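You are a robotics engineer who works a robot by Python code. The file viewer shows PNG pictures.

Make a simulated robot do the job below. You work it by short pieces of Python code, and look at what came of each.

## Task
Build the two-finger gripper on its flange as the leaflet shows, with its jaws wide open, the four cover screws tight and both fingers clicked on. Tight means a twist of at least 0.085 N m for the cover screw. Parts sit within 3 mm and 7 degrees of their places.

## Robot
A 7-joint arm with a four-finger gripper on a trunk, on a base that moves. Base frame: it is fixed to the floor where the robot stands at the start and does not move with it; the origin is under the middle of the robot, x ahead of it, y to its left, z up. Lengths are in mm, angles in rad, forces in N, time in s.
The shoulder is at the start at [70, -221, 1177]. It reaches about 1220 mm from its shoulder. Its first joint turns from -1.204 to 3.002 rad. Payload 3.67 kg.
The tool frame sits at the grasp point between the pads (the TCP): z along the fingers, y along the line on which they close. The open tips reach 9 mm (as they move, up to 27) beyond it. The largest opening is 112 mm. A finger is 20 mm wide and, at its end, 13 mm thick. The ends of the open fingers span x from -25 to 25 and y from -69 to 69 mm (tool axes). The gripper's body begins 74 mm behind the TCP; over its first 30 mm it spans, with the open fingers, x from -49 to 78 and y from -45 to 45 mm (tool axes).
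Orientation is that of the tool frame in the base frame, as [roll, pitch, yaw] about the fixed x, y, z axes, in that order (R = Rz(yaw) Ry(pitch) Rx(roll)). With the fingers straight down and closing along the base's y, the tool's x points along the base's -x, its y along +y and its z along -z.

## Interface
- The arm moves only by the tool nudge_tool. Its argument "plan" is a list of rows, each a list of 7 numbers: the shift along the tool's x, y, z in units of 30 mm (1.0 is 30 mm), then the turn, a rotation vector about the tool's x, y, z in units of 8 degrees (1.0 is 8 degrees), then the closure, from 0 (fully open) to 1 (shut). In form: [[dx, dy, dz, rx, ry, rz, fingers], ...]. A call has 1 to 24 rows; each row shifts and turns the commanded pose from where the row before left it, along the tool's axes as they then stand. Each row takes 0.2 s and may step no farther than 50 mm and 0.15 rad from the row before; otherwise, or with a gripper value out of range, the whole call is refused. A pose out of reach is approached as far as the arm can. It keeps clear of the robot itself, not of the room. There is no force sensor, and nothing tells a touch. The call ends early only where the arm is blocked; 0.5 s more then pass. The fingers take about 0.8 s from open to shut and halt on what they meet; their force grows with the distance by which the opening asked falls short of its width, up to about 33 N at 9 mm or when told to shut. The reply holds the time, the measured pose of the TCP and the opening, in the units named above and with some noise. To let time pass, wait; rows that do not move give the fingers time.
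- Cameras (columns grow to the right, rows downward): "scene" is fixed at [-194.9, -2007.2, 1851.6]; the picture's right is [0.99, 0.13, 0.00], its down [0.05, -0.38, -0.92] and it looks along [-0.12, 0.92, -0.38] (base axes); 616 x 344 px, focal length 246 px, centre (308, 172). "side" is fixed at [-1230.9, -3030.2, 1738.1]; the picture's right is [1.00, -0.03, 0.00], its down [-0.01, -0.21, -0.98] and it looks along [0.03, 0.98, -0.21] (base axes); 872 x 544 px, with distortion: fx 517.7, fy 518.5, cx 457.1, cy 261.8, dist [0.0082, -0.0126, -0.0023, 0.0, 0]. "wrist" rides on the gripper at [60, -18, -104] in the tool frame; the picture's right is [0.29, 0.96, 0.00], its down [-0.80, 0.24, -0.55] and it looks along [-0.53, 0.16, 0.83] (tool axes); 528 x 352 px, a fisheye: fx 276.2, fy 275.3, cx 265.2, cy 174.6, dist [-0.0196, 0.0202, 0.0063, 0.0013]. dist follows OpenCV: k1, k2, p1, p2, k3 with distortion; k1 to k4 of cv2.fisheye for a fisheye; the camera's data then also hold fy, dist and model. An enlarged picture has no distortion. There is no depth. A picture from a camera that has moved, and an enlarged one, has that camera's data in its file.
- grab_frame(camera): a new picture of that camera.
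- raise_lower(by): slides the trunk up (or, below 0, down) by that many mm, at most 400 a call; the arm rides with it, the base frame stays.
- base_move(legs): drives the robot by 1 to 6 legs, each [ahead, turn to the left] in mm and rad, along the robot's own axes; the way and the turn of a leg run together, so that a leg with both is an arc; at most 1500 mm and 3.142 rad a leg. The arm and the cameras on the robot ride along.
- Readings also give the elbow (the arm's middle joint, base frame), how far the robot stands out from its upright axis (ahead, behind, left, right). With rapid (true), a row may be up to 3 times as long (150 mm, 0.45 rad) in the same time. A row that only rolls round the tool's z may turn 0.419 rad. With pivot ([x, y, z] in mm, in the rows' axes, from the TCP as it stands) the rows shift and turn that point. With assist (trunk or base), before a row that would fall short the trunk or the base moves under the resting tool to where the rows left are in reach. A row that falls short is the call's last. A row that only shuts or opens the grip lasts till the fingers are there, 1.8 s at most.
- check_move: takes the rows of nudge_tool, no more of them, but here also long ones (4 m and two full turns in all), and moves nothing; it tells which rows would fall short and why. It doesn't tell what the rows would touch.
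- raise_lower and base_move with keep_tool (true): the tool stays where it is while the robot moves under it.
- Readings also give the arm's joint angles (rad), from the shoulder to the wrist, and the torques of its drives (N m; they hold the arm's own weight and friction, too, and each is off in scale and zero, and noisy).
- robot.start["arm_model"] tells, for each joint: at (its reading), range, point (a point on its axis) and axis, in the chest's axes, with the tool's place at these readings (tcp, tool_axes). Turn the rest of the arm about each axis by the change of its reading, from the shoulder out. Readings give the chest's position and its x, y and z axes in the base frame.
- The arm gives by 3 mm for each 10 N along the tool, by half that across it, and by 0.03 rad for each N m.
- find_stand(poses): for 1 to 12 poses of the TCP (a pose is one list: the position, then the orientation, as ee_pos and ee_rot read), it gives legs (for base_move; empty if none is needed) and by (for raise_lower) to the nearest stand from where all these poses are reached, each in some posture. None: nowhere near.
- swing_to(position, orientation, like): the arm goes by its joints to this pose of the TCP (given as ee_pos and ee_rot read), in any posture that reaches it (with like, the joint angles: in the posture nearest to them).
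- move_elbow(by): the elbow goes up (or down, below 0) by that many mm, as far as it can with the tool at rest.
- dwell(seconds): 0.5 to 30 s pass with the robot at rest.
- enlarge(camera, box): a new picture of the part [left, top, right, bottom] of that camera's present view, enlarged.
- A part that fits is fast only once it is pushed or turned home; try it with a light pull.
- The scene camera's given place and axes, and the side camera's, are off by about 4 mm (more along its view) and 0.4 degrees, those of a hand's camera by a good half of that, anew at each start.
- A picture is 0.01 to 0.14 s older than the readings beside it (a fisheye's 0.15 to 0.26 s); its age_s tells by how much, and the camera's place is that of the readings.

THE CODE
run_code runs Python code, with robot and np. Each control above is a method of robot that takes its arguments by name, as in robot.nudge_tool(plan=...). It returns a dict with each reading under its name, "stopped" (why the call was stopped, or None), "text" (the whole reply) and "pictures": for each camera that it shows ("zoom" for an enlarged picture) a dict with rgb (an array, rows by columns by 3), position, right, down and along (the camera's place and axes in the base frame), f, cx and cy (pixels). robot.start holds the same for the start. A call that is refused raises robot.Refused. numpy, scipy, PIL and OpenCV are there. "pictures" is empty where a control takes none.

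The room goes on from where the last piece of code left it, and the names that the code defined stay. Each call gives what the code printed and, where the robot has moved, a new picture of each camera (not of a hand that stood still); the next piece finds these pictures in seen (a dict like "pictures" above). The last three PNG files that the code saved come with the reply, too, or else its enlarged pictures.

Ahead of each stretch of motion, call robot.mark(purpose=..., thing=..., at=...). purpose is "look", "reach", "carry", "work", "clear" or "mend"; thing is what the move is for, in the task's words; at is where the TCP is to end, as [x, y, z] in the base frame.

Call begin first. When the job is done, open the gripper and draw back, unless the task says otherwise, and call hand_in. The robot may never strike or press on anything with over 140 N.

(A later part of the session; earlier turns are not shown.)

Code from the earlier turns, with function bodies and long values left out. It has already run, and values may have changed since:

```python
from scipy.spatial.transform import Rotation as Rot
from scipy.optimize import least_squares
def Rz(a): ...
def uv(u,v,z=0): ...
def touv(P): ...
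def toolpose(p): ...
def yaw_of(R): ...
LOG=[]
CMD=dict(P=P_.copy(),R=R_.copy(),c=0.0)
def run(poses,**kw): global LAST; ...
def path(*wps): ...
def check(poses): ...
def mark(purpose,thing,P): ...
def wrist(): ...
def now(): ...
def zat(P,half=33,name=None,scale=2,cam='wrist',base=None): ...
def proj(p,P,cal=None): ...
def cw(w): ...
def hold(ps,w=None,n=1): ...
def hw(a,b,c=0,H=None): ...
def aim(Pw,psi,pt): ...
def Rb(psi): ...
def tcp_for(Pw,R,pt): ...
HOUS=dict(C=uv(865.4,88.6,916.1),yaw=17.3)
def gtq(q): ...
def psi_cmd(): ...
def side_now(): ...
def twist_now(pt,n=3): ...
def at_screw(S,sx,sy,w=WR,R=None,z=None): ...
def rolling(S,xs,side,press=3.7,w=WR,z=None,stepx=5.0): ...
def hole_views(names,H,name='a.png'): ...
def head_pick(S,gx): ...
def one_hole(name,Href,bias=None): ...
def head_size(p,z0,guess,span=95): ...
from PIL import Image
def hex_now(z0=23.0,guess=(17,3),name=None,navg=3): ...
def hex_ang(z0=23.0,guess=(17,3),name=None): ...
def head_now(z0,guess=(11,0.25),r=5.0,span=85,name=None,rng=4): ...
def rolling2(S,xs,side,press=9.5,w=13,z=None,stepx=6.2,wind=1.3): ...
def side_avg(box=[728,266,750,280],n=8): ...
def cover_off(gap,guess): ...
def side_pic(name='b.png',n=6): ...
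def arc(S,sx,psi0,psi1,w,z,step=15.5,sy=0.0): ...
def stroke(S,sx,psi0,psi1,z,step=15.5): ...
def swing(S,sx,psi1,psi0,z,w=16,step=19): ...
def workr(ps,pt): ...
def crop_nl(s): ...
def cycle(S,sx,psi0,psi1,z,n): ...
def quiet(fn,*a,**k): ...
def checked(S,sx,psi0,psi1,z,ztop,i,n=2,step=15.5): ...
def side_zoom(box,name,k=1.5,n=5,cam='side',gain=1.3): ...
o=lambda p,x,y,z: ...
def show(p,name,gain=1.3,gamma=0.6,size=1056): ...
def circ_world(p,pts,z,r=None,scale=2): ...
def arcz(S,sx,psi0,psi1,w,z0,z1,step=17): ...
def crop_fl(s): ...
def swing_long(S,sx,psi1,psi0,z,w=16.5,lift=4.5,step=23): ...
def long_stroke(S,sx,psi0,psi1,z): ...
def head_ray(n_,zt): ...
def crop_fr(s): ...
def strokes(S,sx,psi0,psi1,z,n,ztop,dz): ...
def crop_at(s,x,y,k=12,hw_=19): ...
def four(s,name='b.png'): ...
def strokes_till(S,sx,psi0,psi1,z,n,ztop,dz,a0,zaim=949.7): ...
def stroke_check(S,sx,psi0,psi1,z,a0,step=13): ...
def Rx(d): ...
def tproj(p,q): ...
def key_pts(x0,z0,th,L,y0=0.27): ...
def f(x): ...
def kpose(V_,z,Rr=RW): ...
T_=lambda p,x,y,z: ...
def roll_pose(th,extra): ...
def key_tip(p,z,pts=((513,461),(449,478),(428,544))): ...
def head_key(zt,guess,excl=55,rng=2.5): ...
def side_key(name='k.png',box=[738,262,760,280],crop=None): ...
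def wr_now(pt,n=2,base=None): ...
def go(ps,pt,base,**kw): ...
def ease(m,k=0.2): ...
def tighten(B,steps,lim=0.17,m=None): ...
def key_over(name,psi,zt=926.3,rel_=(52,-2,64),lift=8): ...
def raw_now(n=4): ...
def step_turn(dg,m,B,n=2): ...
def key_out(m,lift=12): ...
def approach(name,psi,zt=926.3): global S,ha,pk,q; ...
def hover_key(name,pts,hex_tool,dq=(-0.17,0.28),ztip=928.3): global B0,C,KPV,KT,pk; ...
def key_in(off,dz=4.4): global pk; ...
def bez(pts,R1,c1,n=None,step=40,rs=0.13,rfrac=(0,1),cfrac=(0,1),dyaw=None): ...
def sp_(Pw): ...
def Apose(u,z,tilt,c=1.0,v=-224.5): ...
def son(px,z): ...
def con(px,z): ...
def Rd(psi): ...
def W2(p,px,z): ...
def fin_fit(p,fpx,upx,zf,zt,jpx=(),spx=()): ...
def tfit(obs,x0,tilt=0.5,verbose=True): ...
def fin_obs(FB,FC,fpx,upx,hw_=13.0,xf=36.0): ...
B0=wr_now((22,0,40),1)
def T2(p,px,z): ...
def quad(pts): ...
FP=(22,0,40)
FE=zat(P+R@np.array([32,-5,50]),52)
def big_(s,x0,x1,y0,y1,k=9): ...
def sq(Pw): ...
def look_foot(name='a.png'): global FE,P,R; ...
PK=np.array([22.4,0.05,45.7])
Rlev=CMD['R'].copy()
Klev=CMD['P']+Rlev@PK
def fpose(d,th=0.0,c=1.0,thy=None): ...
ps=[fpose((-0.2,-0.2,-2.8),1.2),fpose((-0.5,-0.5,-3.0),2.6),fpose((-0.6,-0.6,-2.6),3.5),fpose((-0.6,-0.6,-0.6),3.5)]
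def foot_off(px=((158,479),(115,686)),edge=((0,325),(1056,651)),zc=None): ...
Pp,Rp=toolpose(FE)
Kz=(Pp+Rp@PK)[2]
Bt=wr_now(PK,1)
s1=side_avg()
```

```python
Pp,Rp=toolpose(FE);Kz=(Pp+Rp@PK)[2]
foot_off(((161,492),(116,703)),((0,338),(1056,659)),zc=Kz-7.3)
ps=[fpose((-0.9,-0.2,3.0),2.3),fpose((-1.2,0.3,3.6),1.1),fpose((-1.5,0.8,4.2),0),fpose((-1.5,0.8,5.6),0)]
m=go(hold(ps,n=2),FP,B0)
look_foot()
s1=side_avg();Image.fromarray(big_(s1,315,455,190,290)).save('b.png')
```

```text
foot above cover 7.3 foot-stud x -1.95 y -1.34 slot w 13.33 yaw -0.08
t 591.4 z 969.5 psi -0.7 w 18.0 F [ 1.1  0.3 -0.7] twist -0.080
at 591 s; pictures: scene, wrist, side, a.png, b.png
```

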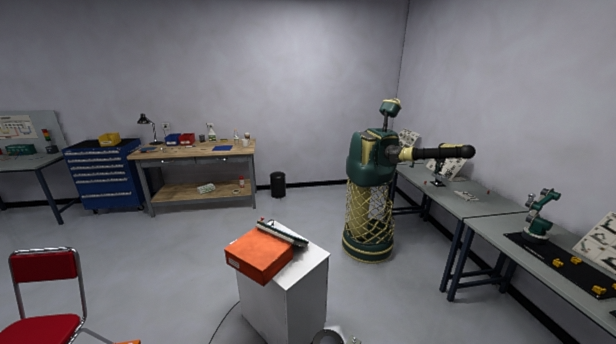

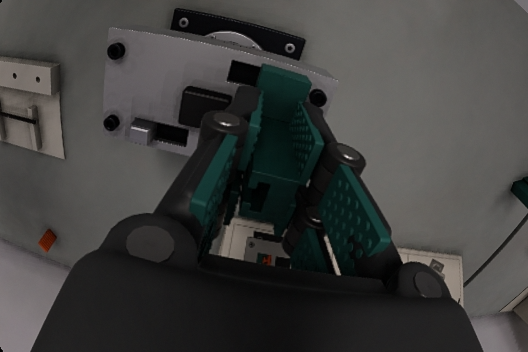

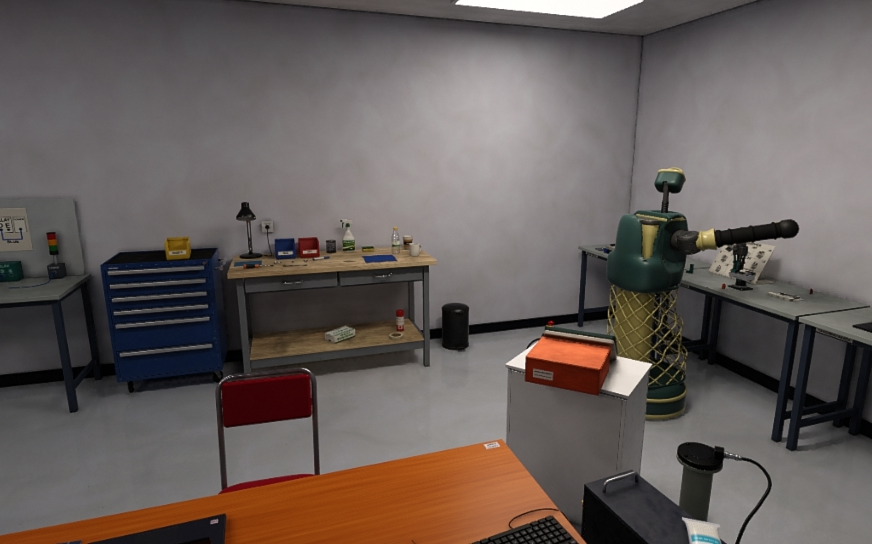

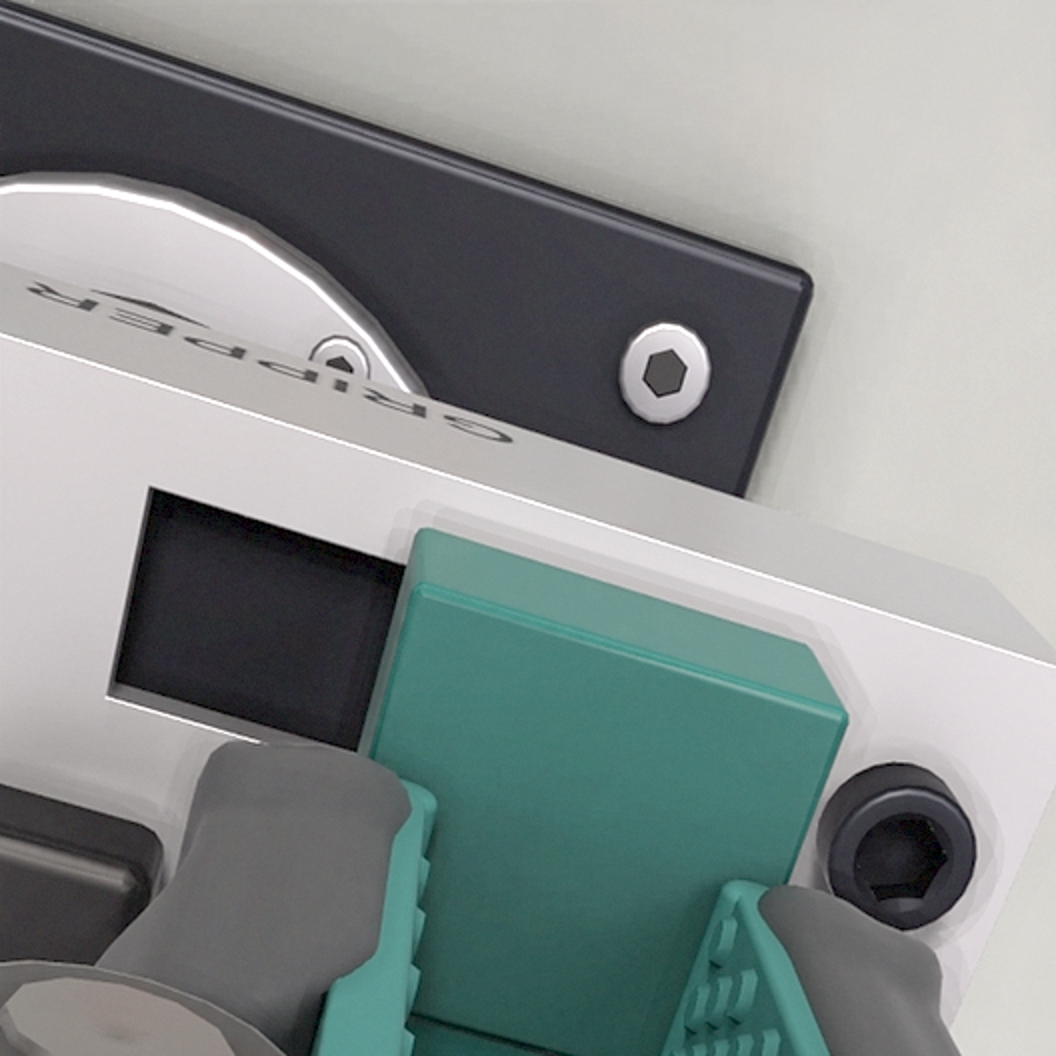

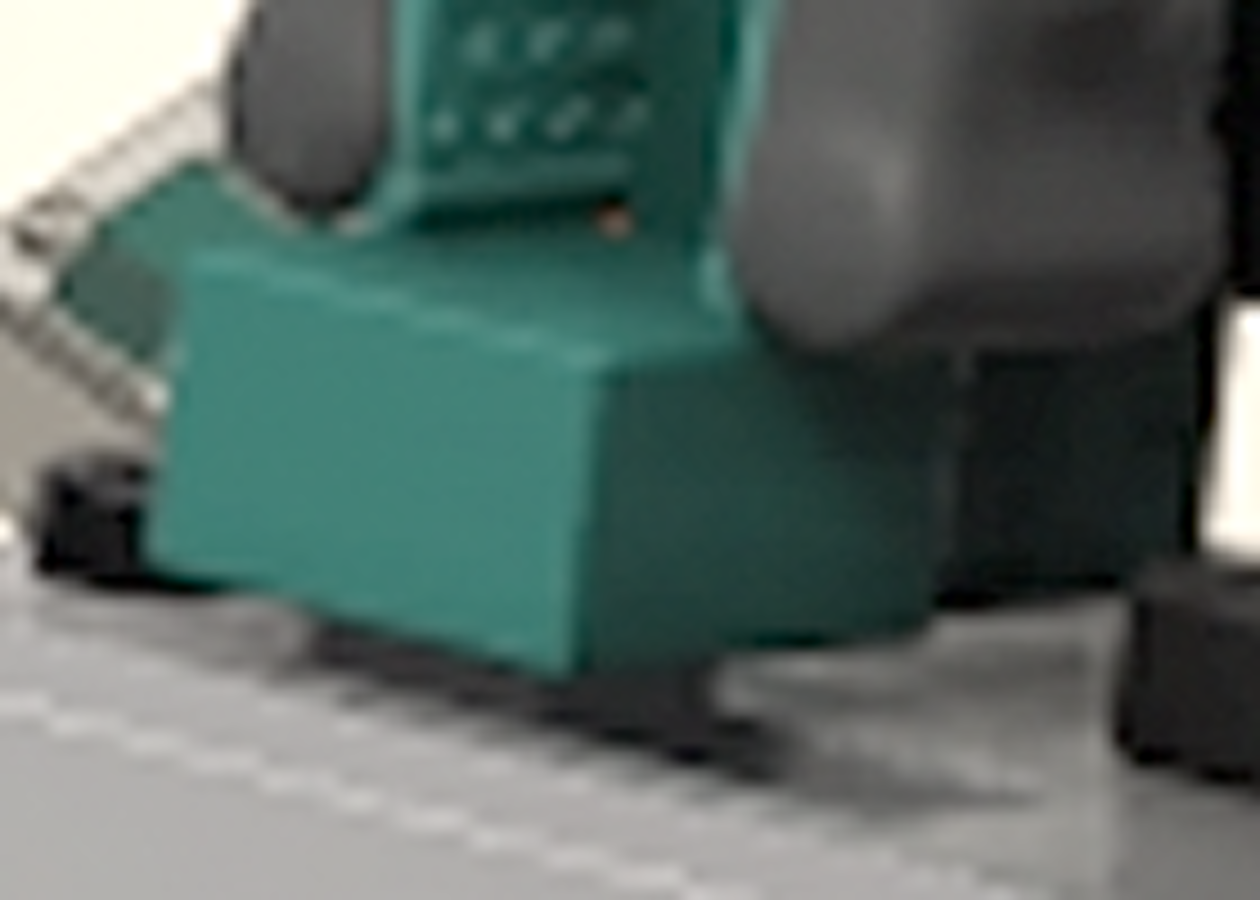

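```python
Pp,Rp=toolpose(FE);Kz=(Pp+Rp@PK)[2]
foot_off(((149,486),(105,697)),((0,334),(1056,665)),zc=Kz-4.2)
def foot_y():
    s1=side_avg(n=4);g=s1[:,:,1]-s1[:,:,0];col=g[225:285,368:374].mean(1)
    i=np.argmin(np.gradient(col)[25:])+25;gr=-np.gradient(col);w=np.clip(gr[i-2:i+3],0,None);return s1,225+(np.arange(i-2,i+3)@w)/w.sum()
print('edge row',foot_y()[1])
ims=[]
for dz in (8.6,11.0,13.4):
    m=go(hold([fpose((-1.2,0.9,dz-1.2)),fpose((-1.2,0.9,dz))],n=1),FP,B0)
    s1,y=foot_y();print('   edge row %.2f'%y);ims.append(big_(s1,315,455,215,290,k=6))
    if m[2]<-14: break
Image.fromarray(np.vstack(ims)).save('b.png')
```

```text
foot above cover 4.2 foot-stud x -2.00 y -0.21 slot w 13.34 yaw 0.05
edge row 262.74233128834356
t 592.1 z 967.0 psi -0.7 w 18.0 F [ 1.2  1.5 -3.9] twist 0.003
   edge row 268.14
t 592.8 z 967.0 psi -0.7 w 18.0 F [ 0.5  2.4 -7.4] twist -0.026
   edge row 268.12
t 593.5 z 966.9 psi -0.7 w 18.0 F [ -0.4   3.3 -14.6] twist -0.069
   edge row 268.11
at 594 s; pictures: scene, wrist, side, b.png
```

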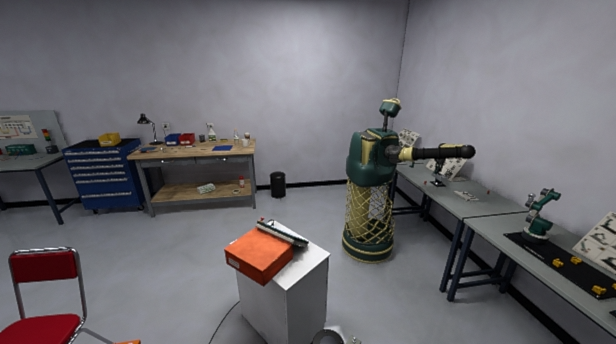

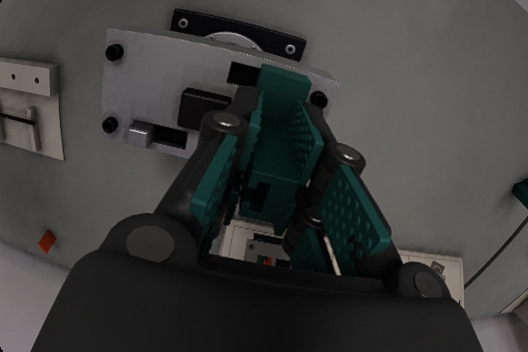

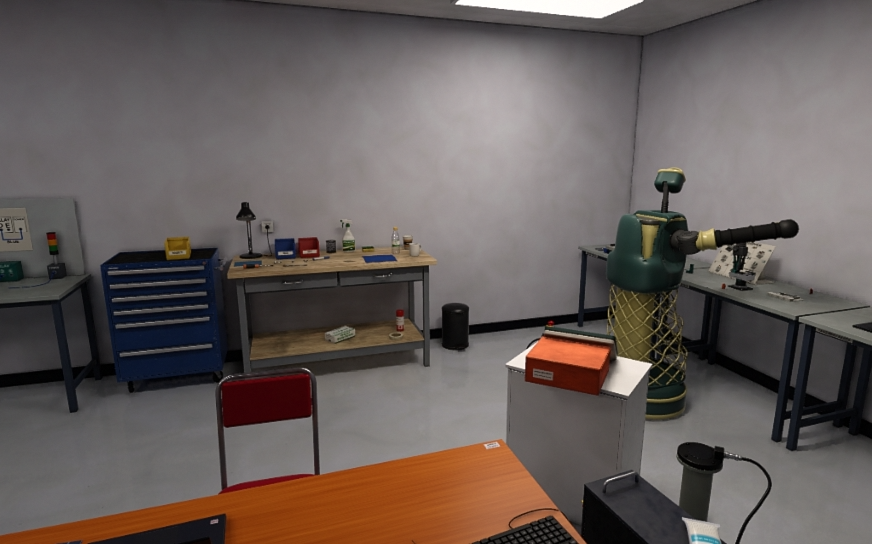

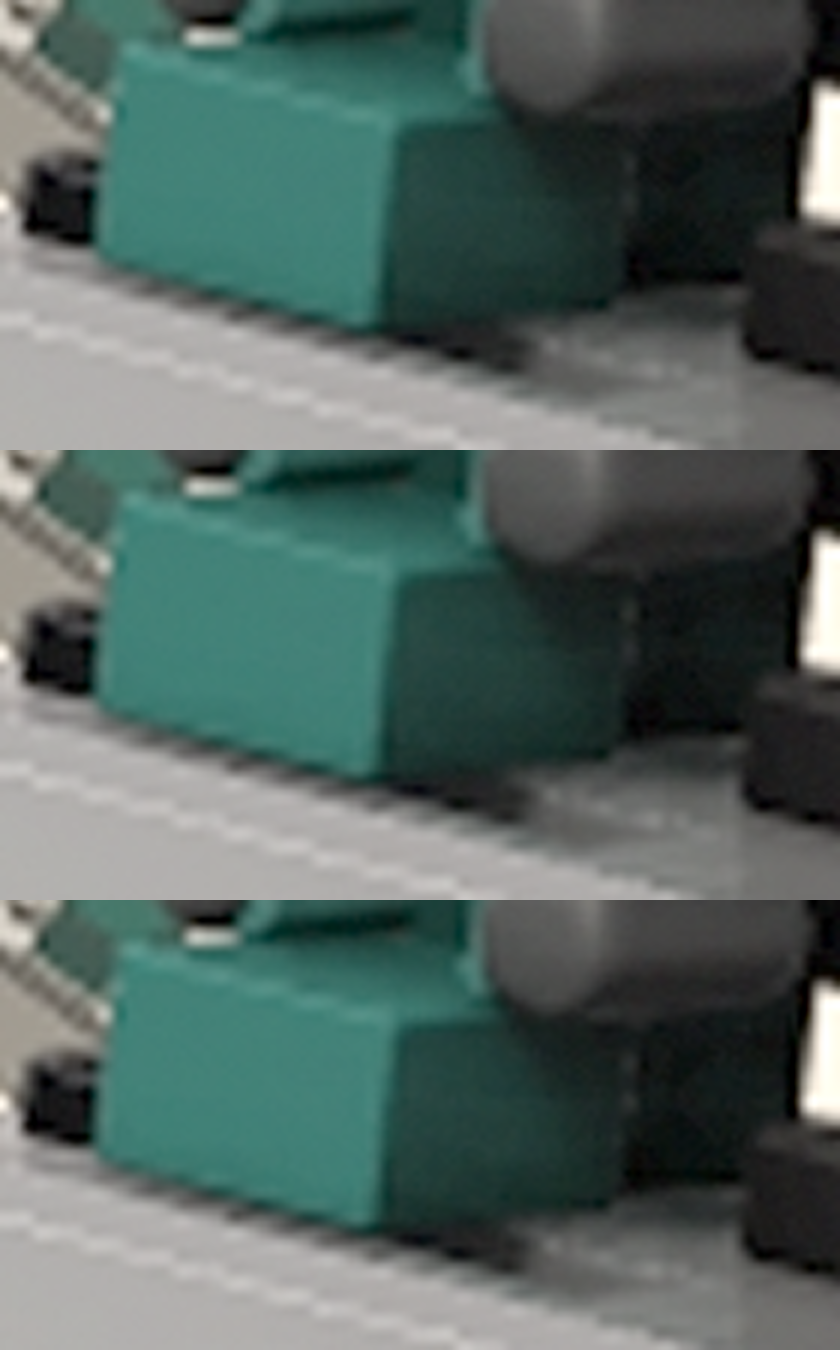

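```python
ims=[];y0=y
for dz in (15.6,17.8,20.0):
    m=go(hold([fpose((-1.3,0.6,dz-1.1)),fpose((-1.4,0.3,dz))],n=1),FP,B0)
    s1,y=foot_y();print('   edge row %.2f'%y);ims.append(big_(s1,315,455,215,290,k=6))
    if m[2]<-28 or y>y0+1.0: break
Image.fromarray(np.vstack(ims)).save('b.png')
```

```text
t 594.2 z 967.0 psi -0.7 w 18.0 F [ -2.5   2.  -19.2] twist -0.003
   edge row 268.12
t 594.9 z 966.8 psi -0.7 w 18.0 F [ -1.2   3.7 -23. ] twist -0.049
   edge row 267.98
t 595.6 z 966.7 psi -0.7 w 18.0 F [ -1.2   4.7 -27.5] twist -0.062
   edge row 267.89
at 596 s; pictures: scene, wrist, side, b.png
```

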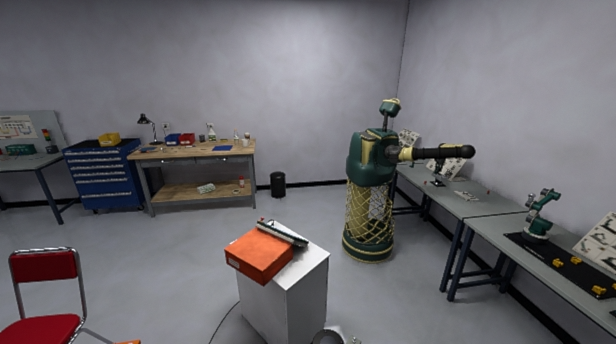

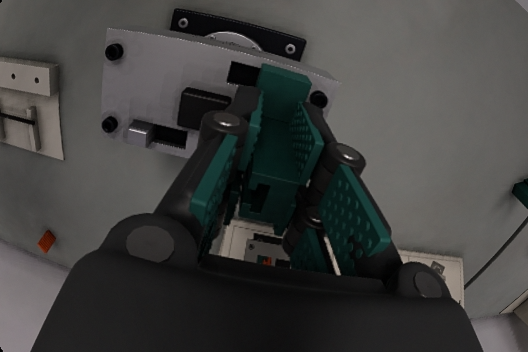

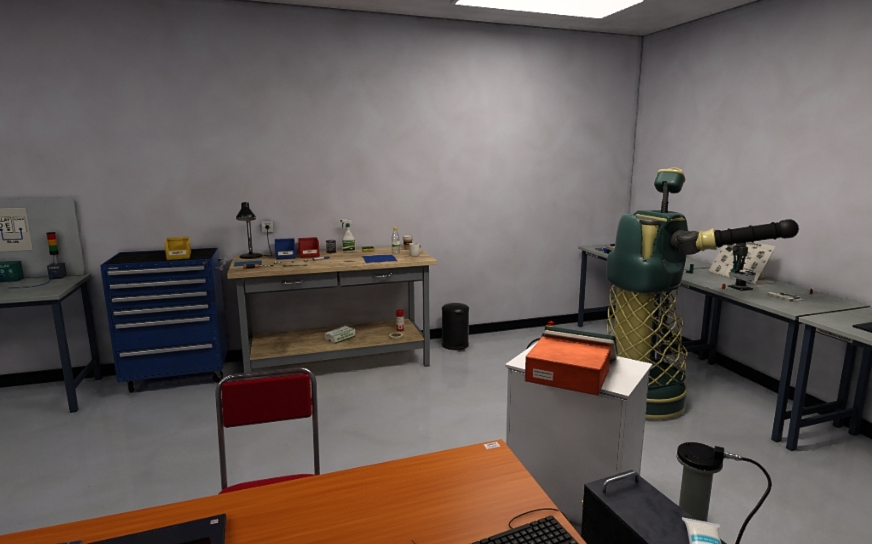

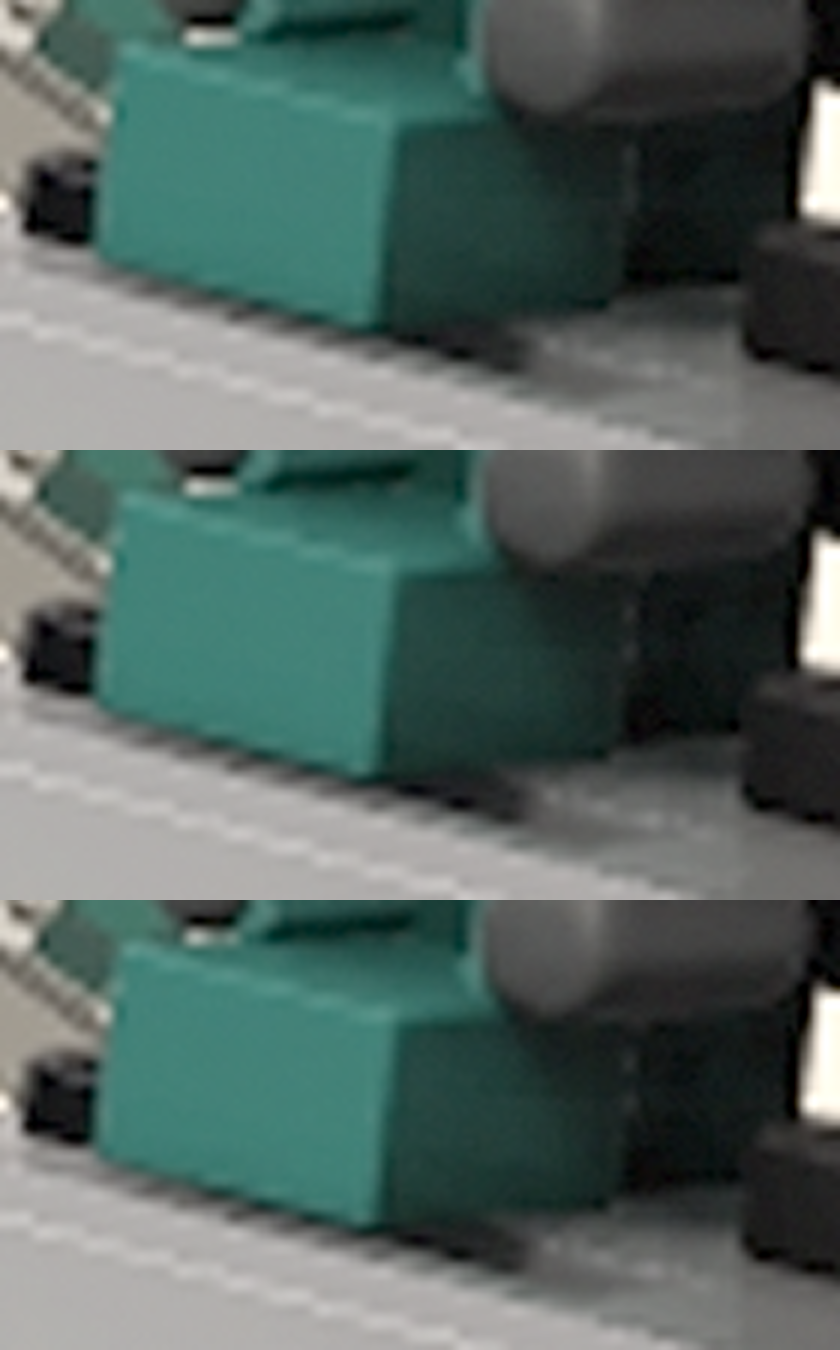

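```python
ims=[]
m=go(hold([fpose((-1.3,0.6,14)),fpose((-1.2,0.9,8)),fpose((-1.2,0.9,6.4)),fpose((-1.2,0.9,4.9))],n=1),FP,B0)
s1,y=foot_y();print('   edge row %.2f'%y);ims.append(big_(s1,315,455,215,290,k=6))
Image.fromarray(np.vstack(ims)).save('b.png')
```

```text
t 596.7 z 968.8 psi -0.7 w 18.0 F [2.2 1.1 6.4] twist -0.015
   edge row 267.02
at 597 s; pictures: scene, wrist, side, b.png
```

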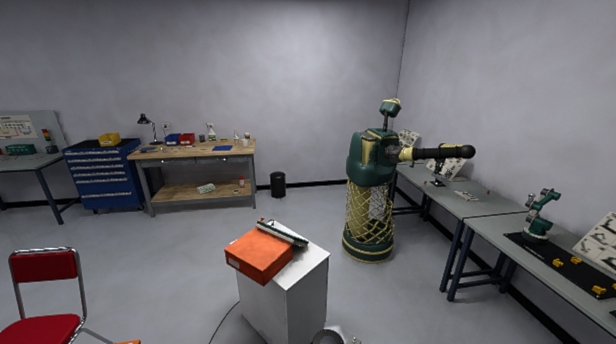

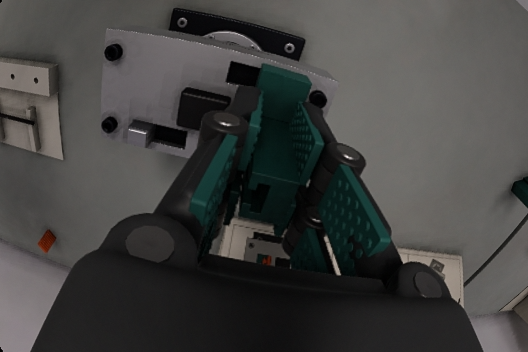

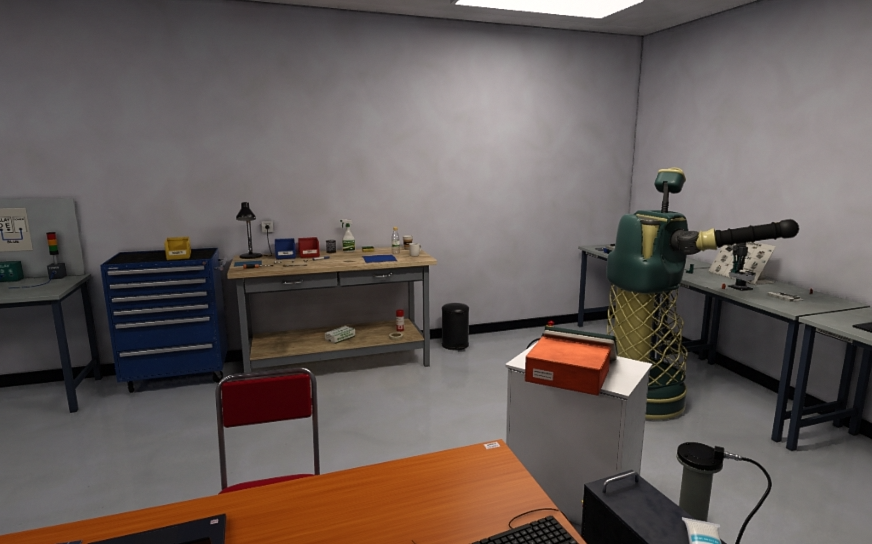

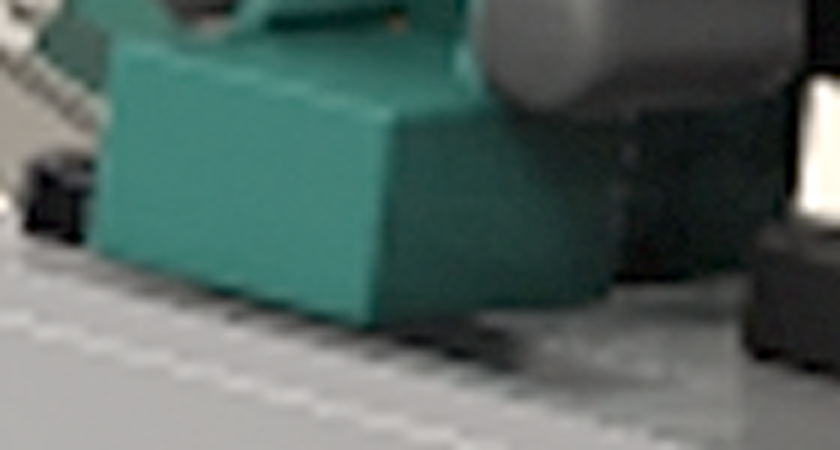

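```python
p0_=fpose((-1.0,1.0,7.4))
mark('clear','first finger',p0_[0]+[0,0,66])
ps=[p0_,(p0_[0],p0_[1],cw(27)),(p0_[0]+[0,0,5],p0_[1],cw(30)),(p0_[0]+[0,0,22],p0_[1],cw(32)),(p0_[0]+[0,0,45],p0_[1],cw(34)),(p0_[0]+[0,0,66],p0_[1],cw(36))]
quiet(run,ps)
P,R=now();FH=zat(uv(860,126,975),60);show(FH,'a.png')
Rf=Rb(-58);Ph=tcp_for(uv(884,557,886.8),Rf,(14,0,47))-uv(0.5,2.8,1.5)
ps=bez([uv(865,200,1065),uv(885,520,1060),Ph],Rf,cw(38),step=44,rfrac=(0.08,0.9))
for P_,R_,c in ps: print(touv(P_),round(yaw_of(R_)-18))
check(ps+[(Ph-[0,0,75],Rf,0.8)])
side_pic('b.png')
```

```text
t 598.6 cam-tcp [ 866.37  127.48 1031.92] yaw 17.28 err [-0.48  2.96 -0.38] rot err(deg) [ 0.06 -0.09 -0.32] ee-cam [-0.44  1.13 -0.82] w 36.0 stopped None
[ 866.78  144.56 1038.78] 0
[ 867.77  186.09 1045.82] -4
[ 869.41  228.1  1048.85] -11
[ 871.39  270.22 1049.14] -17
[ 873.61  312.26 1046.99] -24
[ 876.02  354.1  1042.34] -30
[ 878.59  395.5  1034.86] -36
[ 881.3   436.1  1023.85] -43
[ 884.15  475.04 1008.03] -49
[887.08 510.22 985.17] -55
[889.82 536.01 952.32] -58
[890.92 542.33 932.3 ] -58
every row is in reach
at 599 s; pictures: scene, wrist, side, a.png, b.png
```

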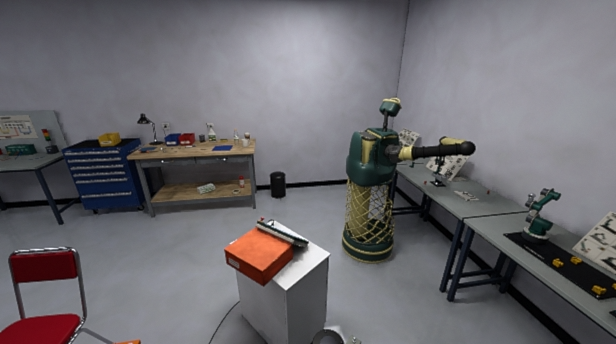

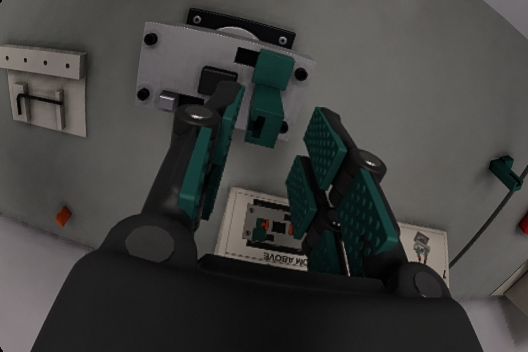

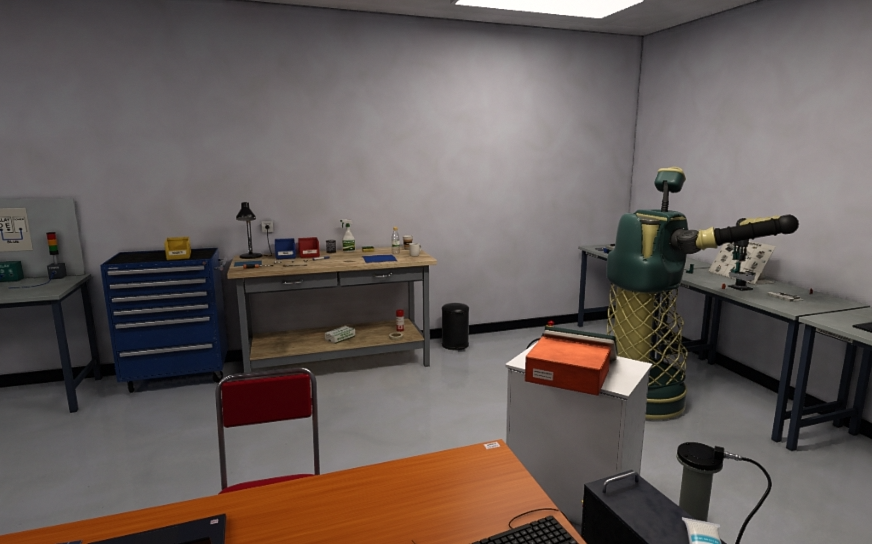

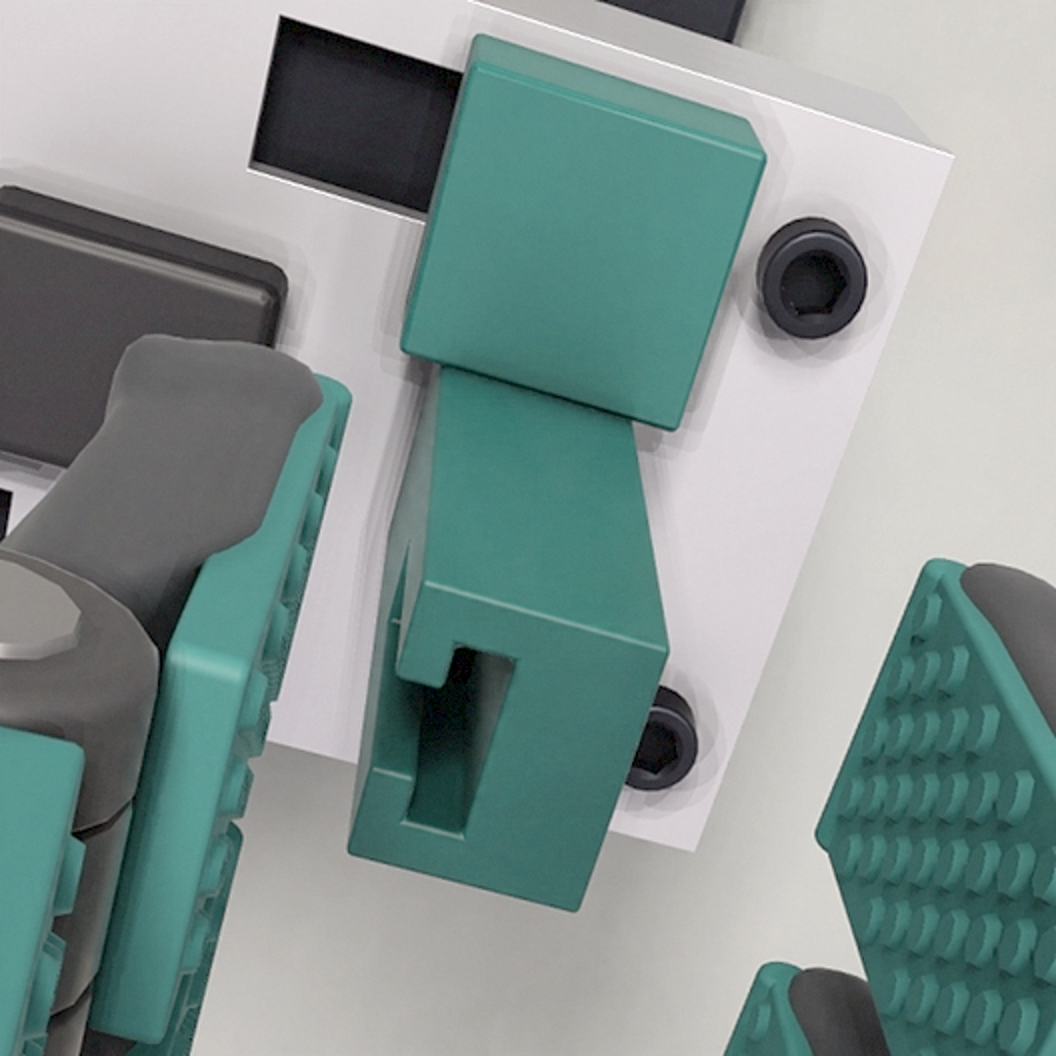

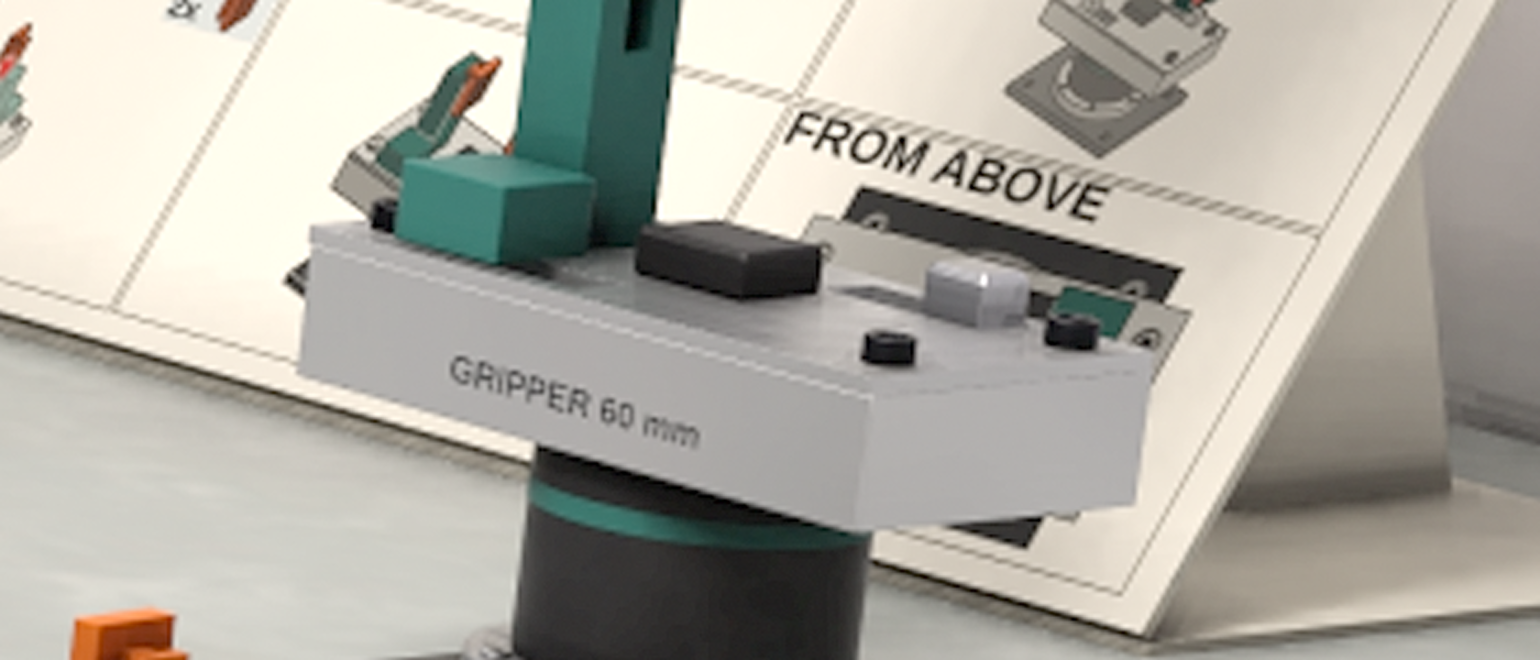

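```python
def hfit(p,cov,fin,sgn=1):
    """cov: [(px,(a,b,c))] on the cover (c from its top); fin: [(px,(x,y,h))] on the finger (x to the foot, y to its back, h from its sole)"""
    def f(x):
        Rh=Rz(HOUS['yaw'])@Rot.from_rotvec(np.radians(x[3:6])).as_matrix();C_=hw(0,0,4)+x[:3];res=[]
        for px,X in cov: res+=list(proj(p,C_+Rh@np.array(X,float))-np.array(px)/2)
        Rf_=Rot.from_rotvec(np.radians(x[9:12])).as_matrix()
        for px,X in fin: res+=list(proj(p,C_+Rh@(x[6:9]+Rf_@np.array([-sgn*X[0],sgn*X[1],X[2]],float)))-np.array(px)/2)
        return np.r_[res,x[3:5]*5,x[9:11]*0.3]
    s=least_squares(f,[0,0,0,0,0,0,0,38*sgn,1.5,0,0,0]);n=len(cov)+len(fin)
    print('cover shift',touv(s.x[:3]).round(1),s.x[3:6].round(2),'finger a,b,c',s.x[6:9].round(2),'rot',s.x[9:].round(2),'res',np.hypot(*s.fun[:2*n].reshape(-1,2).T).round(1));return s.x
x=hfit(FH,[((953,155),(-37,70,0)),((695,852),(37,70,0)),((280,14),(-31.2,8.1,0)),((248,168),(-17.85,8.1,0)),((815,286),(-24,61,6))],
 [((474,63),(36,-13,15.7)),((768,155),(36,13,15.7)),((680,432),(11.3,13,15.7)),((400,348),(11.3,-13,15.7)),((423,579),(11,-9,69.6)),((669,648),(11,9,69.6)),((579,913),(-11,9,69.6)),((347,853),(-11,-9,69.6))])
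mark('reach','second finger',Ph)
quiet(run,hold(ps,n=2))
P,R=now();pw=wrist()
FA=zat(uv(878,566,860),62,base=pw);show(FA,'a.png')
```

```text
cover shift [ 0.8 -0.3  0.2] [0.07 0.01 0.04] finger a,b,c [ 1.41 38.47 -0.74] rot [0.16 0.32 0.09] res [0.4 1.2 0.3 0.7 1.9 1.4 0.9 1.6 2.1 0.4 0.1 0.8 0.4]
t 601.4 cam-tcp [891.23 545.61 934.54] yaw -40.52 err [0.31 3.29 2.24] rot err(deg) [-0.07  0.14 -0.52] ee-cam [-0.1  -0.93 -0.44] w 36.9 stopped None
at 601 s; pictures: scene, wrist, side, a.png
```

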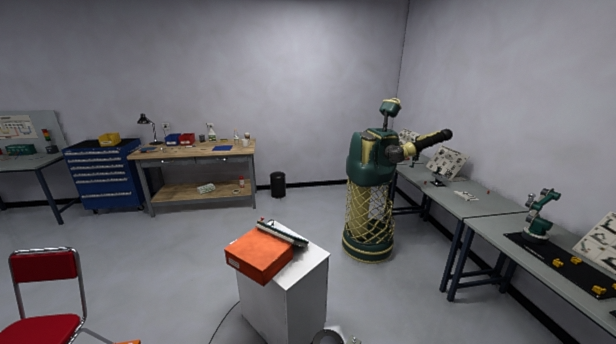

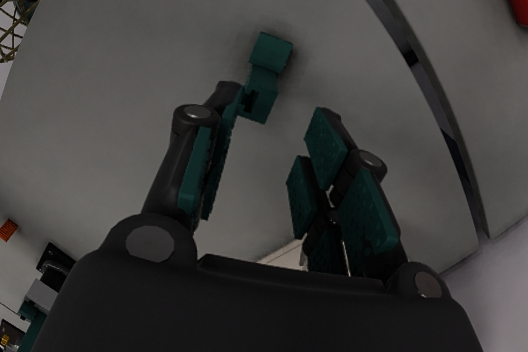

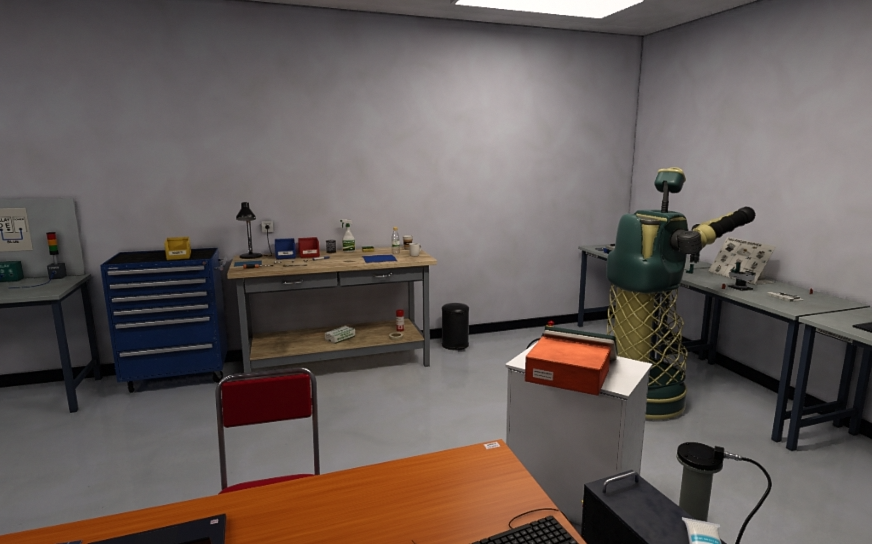

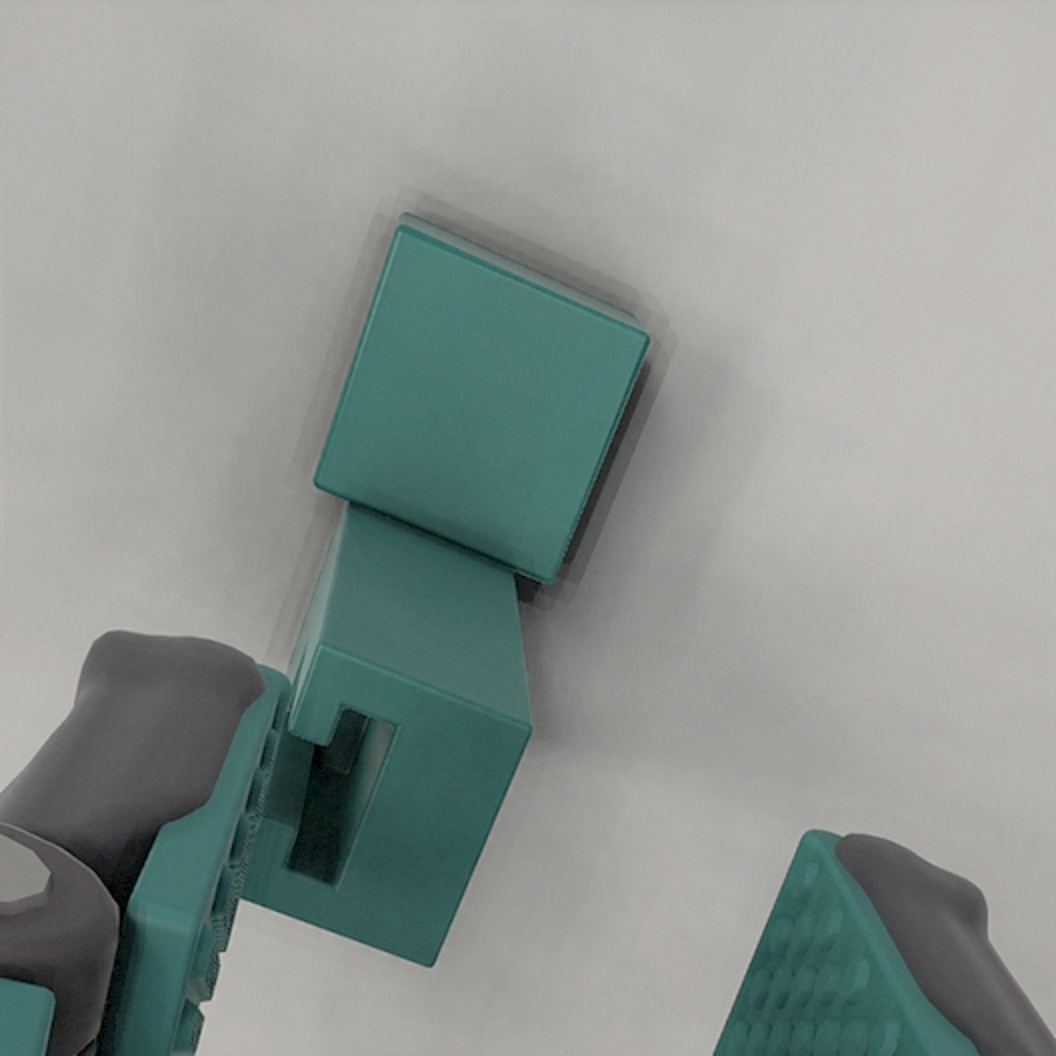

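```python
obs=[(FA,(400,223),(36,-13.1,0)),(FA,(652,338),(36,13.1,0)),(FA,(552,585),(11.4,13.1,0)),(FA,(313,484),(11.4,-13.1,0)),(FA,(322,642),(11,-9,-53.8)),(FA,(533,727),(11,9,-53.8)),(FA,(432,968),(-11,9,-53.8))]
xh=tfit(obs,(10,0,100),tilt=3)
Pp,Rp=toolpose(FA);print(touv(Pp+Rp@xh[:3]),touv(Pp),touv(now()[0]))
```

```text
origin [ 10.01  -8.73 102.83] rot [-0.02  0.01  5.71] res [0.04 0.05 0.19 0.16 0.09 0.19 0.06]
[878.31 549.48 831.73] [891.23 545.61 934.54] [891.23 545.61 934.54]
at 601 s; pictures: none, as the robot has not moved
```

```python
Pm,Rm=now();Ow=Pm+Rm@np.array([10.3,-8.8,101.5])
tg=aim(Ow,yaw_of(Rm)-5.7,(0.6,0.8,32.5));print(touv(tg['P']))
mark('reach','second finger',tg['P']-[0,0,2.4])
ps=path(dict(P=tg['P']+[0,0,58],R=tg['R'],c=cw(34),step=10),dict(P=tg['P']+[0,0,8],c=cw(28),step=18),dict(P=tg['P'],c=cw(24),step=4,ease=False))
quiet(run,hold(ps,n=2))
P,R=now();FB=zat(P+R@np.array([20,0,20]),62);show(FB,'a.png')
side_zoom([686,258,706,277],'b.png');Image.open('b.png').crop((400,300,700,580)).resize((1200,1120),Image.BICUBIC).save('b.png')
```

```text
[877.41 545.54 863.33]
t 603.9 cam-tcp [877.46 548.13 864.54] yaw -45.72 err [0.05 2.59 1.21] rot err(deg) [ 0.03  0.19 -0.02] ee-cam [0.52 0.09 0.26] w 23.8 stopped None
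at 604 s; pictures: scene, wrist, side, a.png, b.png
```

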